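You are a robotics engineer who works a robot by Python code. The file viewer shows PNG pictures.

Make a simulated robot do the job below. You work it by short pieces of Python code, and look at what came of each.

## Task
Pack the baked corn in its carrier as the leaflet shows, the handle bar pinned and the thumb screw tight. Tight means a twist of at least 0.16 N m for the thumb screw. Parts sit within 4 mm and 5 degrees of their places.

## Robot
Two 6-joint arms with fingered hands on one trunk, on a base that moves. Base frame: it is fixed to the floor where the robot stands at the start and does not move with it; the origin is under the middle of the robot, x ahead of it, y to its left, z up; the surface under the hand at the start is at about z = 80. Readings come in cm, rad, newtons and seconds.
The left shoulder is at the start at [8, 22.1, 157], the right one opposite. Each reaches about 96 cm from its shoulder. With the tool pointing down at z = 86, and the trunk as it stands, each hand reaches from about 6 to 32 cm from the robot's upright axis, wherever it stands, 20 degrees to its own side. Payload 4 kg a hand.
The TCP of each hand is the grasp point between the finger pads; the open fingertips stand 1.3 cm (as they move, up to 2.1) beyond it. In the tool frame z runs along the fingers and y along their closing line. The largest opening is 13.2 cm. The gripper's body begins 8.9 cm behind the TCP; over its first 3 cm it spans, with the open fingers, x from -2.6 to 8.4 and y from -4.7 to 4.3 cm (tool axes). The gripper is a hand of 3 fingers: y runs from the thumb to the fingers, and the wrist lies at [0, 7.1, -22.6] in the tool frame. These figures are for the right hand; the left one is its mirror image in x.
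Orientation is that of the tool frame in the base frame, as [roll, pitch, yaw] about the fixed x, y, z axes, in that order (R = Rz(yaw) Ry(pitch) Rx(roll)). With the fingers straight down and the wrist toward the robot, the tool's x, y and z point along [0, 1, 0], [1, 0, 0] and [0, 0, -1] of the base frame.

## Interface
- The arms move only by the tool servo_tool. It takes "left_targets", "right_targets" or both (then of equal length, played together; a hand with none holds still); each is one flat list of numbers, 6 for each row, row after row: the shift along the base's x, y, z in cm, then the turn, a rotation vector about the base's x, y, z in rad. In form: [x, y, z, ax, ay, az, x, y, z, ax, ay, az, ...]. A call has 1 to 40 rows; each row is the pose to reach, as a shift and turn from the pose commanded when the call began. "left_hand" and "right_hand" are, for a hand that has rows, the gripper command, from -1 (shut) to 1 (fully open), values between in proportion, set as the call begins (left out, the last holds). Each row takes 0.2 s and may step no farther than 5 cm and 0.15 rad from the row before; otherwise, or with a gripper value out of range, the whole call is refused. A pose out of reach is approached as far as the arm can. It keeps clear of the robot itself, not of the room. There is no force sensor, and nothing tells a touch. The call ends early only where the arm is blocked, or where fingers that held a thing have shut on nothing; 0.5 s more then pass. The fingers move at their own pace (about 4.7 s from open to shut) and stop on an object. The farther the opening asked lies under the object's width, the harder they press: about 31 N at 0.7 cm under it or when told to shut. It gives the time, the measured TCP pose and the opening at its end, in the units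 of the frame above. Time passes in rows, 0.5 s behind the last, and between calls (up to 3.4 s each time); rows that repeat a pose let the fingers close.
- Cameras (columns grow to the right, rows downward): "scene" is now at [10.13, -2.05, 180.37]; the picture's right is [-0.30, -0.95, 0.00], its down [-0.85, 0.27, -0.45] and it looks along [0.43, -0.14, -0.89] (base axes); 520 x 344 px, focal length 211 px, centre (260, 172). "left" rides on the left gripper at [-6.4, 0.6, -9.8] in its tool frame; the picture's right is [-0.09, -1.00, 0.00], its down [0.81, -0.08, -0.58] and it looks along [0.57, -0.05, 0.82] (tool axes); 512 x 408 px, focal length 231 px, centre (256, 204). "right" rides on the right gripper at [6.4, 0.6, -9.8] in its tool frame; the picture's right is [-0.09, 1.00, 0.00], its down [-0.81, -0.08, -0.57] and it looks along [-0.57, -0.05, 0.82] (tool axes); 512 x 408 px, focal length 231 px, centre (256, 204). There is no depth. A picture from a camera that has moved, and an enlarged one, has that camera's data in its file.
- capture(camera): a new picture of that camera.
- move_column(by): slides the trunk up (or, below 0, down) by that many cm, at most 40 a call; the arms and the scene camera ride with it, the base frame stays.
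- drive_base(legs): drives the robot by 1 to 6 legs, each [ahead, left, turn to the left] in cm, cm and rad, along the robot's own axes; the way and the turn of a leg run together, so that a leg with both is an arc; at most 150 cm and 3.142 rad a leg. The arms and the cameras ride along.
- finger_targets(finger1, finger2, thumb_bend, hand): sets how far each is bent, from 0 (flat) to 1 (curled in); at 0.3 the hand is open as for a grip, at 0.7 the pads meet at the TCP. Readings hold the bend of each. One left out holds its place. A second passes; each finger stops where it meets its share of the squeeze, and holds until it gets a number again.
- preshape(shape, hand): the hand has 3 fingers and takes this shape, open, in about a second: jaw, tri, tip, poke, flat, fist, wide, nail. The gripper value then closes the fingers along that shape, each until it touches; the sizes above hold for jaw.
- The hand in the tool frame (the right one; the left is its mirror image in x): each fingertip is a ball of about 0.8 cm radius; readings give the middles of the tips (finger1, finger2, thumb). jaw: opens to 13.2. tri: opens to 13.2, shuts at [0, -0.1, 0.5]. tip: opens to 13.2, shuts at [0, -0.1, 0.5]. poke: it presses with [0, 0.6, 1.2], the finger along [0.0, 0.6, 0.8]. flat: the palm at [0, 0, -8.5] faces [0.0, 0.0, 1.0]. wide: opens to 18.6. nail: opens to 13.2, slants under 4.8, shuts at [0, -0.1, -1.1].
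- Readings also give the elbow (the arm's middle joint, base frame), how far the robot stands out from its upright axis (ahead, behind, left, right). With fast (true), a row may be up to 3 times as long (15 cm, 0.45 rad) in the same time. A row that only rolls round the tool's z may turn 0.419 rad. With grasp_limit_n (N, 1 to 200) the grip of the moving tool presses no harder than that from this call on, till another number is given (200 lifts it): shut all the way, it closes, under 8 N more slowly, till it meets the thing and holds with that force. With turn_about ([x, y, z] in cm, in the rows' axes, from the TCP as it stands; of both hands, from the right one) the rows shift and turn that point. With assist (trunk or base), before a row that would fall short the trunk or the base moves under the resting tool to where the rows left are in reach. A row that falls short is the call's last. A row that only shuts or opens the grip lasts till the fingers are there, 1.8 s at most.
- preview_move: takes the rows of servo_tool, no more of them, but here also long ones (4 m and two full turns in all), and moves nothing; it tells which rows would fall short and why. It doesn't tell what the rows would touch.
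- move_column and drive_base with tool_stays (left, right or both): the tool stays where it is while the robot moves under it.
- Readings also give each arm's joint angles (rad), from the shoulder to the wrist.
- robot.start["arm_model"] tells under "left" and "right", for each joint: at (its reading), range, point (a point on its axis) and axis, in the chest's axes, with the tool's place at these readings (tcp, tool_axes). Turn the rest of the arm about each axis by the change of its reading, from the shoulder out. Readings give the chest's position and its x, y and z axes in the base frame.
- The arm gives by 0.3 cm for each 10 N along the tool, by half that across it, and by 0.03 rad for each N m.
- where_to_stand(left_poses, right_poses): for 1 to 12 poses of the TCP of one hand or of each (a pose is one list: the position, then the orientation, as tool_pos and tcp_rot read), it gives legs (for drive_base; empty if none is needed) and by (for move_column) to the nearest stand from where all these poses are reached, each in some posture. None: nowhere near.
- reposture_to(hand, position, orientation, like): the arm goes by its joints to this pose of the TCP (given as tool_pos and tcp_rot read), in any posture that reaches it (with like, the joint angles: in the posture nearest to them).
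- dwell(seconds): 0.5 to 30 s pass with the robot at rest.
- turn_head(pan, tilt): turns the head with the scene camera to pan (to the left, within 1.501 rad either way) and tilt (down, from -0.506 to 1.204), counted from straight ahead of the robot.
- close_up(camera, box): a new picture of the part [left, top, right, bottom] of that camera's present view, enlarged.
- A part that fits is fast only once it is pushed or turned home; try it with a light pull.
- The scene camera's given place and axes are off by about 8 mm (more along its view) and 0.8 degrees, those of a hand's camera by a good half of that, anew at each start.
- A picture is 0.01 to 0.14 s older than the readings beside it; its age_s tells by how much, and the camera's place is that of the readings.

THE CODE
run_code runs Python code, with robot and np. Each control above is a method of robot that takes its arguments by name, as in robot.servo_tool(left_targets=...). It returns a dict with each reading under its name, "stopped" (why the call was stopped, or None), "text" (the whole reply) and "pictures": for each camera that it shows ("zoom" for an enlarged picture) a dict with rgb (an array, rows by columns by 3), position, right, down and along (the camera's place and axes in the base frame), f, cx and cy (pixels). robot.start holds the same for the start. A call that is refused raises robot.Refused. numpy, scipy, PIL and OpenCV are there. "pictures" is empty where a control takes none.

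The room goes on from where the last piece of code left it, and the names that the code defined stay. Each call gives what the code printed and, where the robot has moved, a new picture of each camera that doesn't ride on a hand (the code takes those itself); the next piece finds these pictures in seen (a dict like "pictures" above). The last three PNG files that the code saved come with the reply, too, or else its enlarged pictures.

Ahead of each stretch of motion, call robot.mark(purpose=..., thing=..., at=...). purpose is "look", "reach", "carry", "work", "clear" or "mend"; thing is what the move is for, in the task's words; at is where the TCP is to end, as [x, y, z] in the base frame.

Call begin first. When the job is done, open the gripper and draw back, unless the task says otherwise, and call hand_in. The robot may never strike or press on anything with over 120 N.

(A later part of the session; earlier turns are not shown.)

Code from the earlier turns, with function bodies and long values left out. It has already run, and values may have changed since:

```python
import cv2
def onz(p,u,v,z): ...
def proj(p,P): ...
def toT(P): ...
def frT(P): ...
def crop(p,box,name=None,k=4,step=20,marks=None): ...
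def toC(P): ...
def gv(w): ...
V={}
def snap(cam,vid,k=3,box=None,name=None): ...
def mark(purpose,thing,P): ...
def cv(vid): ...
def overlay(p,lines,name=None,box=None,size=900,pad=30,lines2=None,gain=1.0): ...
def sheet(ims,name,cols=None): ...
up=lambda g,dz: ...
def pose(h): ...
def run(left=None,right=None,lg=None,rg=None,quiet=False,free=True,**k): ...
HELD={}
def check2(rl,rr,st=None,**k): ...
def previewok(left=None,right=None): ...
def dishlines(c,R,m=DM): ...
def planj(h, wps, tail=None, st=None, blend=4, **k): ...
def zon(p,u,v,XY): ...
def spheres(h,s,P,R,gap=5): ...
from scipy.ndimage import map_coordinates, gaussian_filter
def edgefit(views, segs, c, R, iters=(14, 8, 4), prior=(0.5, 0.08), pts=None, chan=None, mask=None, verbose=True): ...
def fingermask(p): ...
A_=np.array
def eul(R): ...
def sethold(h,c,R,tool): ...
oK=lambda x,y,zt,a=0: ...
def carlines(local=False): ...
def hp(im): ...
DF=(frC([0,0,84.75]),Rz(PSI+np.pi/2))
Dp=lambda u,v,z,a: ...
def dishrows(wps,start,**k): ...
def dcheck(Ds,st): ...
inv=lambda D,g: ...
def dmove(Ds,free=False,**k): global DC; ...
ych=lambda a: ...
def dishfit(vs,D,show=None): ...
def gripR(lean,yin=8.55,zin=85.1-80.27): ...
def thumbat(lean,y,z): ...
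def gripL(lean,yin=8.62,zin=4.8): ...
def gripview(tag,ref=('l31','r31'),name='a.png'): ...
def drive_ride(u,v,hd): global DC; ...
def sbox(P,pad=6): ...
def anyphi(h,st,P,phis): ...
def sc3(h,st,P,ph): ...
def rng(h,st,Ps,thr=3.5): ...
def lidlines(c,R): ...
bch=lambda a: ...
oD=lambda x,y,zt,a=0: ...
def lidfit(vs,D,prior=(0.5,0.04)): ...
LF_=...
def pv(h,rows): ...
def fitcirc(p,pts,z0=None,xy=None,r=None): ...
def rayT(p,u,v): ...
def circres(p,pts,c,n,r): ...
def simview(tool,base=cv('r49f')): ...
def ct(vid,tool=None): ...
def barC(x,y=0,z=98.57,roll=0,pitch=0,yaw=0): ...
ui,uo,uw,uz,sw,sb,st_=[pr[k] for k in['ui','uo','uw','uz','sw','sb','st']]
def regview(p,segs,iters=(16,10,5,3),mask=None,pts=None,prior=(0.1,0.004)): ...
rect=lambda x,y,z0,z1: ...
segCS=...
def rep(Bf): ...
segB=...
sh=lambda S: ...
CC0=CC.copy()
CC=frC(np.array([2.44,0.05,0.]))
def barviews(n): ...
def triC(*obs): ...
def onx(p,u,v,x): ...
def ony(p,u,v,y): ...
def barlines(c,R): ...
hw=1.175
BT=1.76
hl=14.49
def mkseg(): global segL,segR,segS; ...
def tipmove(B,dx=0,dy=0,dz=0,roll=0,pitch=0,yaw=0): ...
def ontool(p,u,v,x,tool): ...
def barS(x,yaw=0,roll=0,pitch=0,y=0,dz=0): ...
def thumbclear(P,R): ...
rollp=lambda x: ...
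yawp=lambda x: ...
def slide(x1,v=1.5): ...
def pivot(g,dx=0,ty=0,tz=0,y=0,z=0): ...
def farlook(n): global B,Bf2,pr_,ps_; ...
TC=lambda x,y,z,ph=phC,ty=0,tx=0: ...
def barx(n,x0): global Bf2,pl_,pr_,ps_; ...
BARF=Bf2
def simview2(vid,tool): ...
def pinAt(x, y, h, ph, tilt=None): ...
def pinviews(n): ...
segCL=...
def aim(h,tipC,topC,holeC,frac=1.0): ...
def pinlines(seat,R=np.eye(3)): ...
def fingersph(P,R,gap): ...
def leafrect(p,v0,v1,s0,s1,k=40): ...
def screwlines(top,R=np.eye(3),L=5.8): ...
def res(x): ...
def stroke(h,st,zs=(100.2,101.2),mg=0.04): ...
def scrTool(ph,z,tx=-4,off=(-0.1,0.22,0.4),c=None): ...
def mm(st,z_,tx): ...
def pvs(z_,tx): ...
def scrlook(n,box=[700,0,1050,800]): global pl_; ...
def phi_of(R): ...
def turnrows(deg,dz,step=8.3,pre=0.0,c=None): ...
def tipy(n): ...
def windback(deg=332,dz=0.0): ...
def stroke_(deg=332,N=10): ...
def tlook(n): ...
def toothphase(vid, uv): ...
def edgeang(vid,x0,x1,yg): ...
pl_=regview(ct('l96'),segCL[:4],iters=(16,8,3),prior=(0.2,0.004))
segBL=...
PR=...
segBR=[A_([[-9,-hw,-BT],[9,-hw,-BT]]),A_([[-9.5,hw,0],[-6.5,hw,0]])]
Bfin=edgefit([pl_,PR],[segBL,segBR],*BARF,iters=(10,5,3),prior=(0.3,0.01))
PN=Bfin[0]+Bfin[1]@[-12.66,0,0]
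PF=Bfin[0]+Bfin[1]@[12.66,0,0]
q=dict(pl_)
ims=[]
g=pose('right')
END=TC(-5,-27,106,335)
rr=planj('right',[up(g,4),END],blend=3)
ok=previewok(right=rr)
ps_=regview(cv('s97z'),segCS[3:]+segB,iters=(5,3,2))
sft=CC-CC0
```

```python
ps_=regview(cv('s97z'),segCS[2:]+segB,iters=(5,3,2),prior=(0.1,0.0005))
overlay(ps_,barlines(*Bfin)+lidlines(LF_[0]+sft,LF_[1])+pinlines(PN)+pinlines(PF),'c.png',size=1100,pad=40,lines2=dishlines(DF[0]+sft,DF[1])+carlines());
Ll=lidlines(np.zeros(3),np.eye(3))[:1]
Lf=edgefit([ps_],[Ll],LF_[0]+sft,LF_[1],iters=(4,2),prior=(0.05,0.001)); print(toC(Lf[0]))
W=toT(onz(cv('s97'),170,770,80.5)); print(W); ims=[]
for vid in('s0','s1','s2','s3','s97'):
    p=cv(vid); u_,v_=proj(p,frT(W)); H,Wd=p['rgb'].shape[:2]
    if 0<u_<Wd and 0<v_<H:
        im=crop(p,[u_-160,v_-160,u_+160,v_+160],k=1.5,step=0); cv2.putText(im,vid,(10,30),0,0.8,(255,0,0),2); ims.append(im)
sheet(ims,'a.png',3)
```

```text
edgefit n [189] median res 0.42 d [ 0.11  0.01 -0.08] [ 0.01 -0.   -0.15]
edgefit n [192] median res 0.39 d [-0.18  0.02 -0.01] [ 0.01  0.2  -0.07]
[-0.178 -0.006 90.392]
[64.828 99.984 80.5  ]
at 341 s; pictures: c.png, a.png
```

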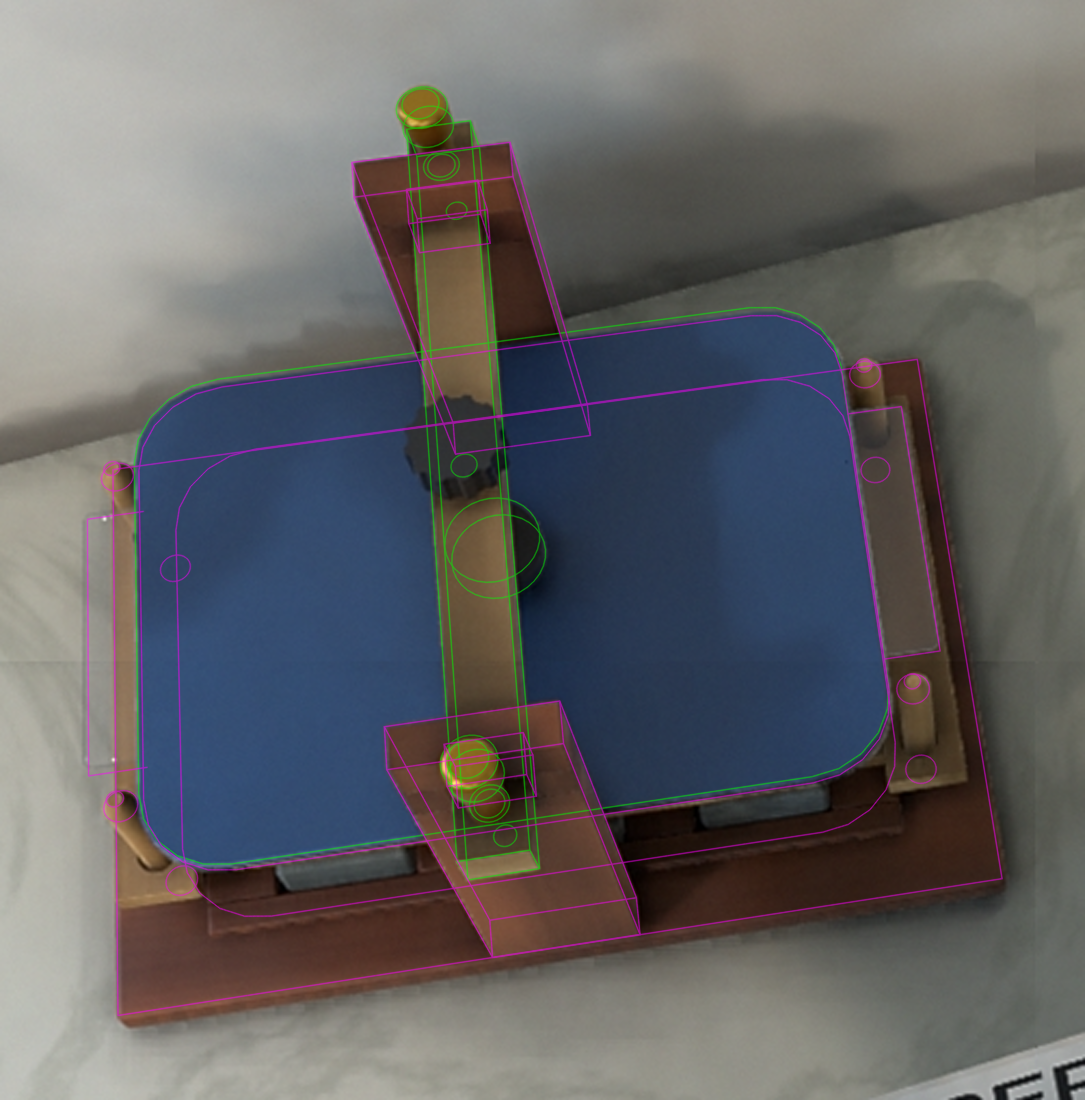

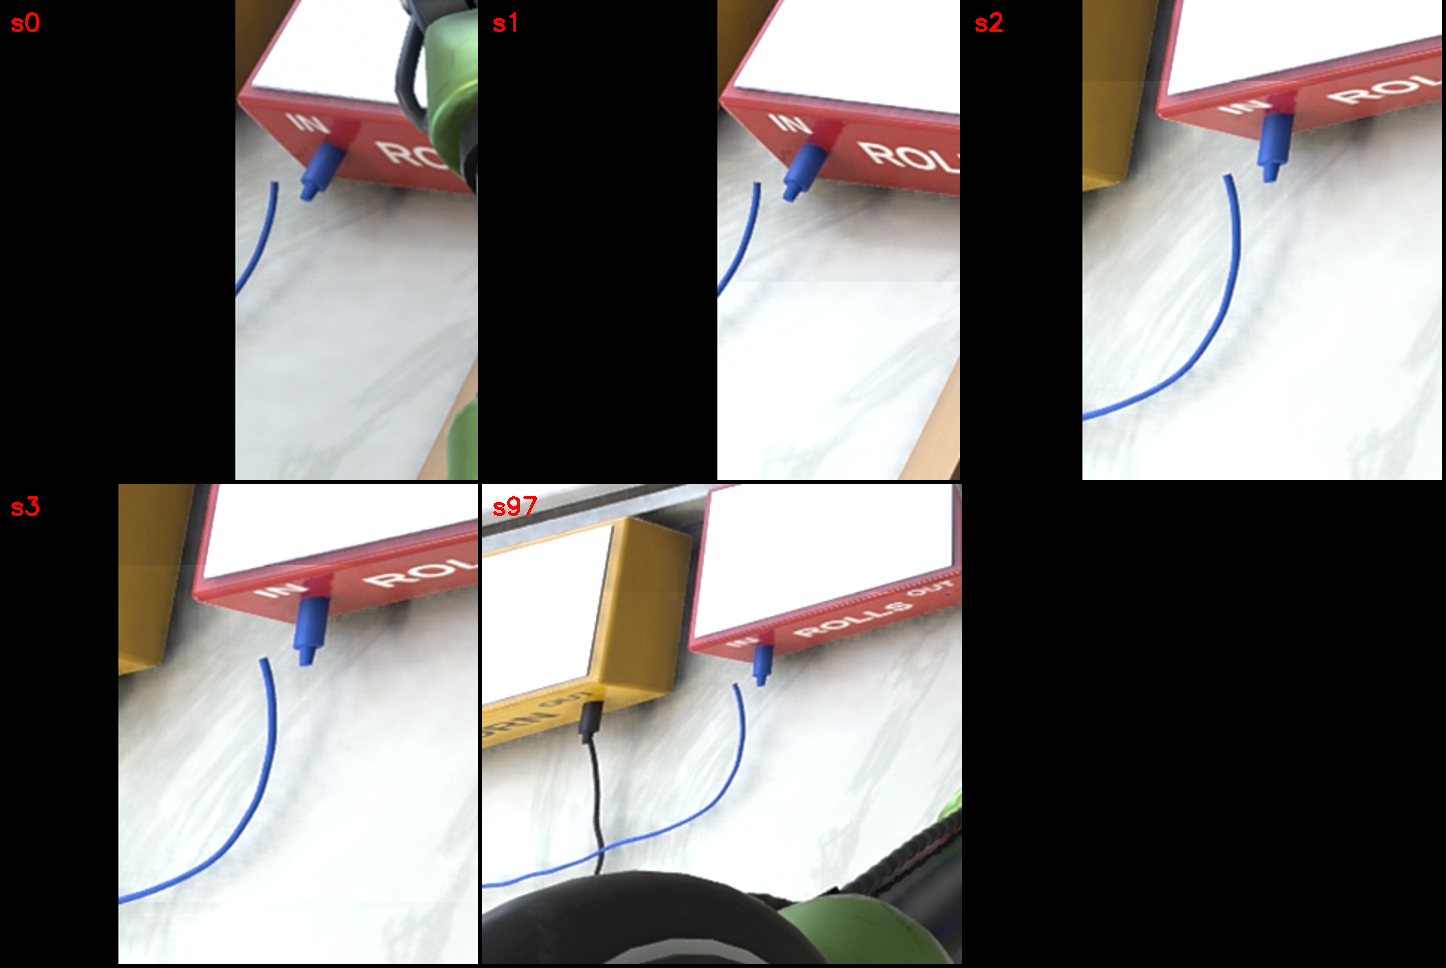

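Request:
hand_in()

```text
Handed in.
```

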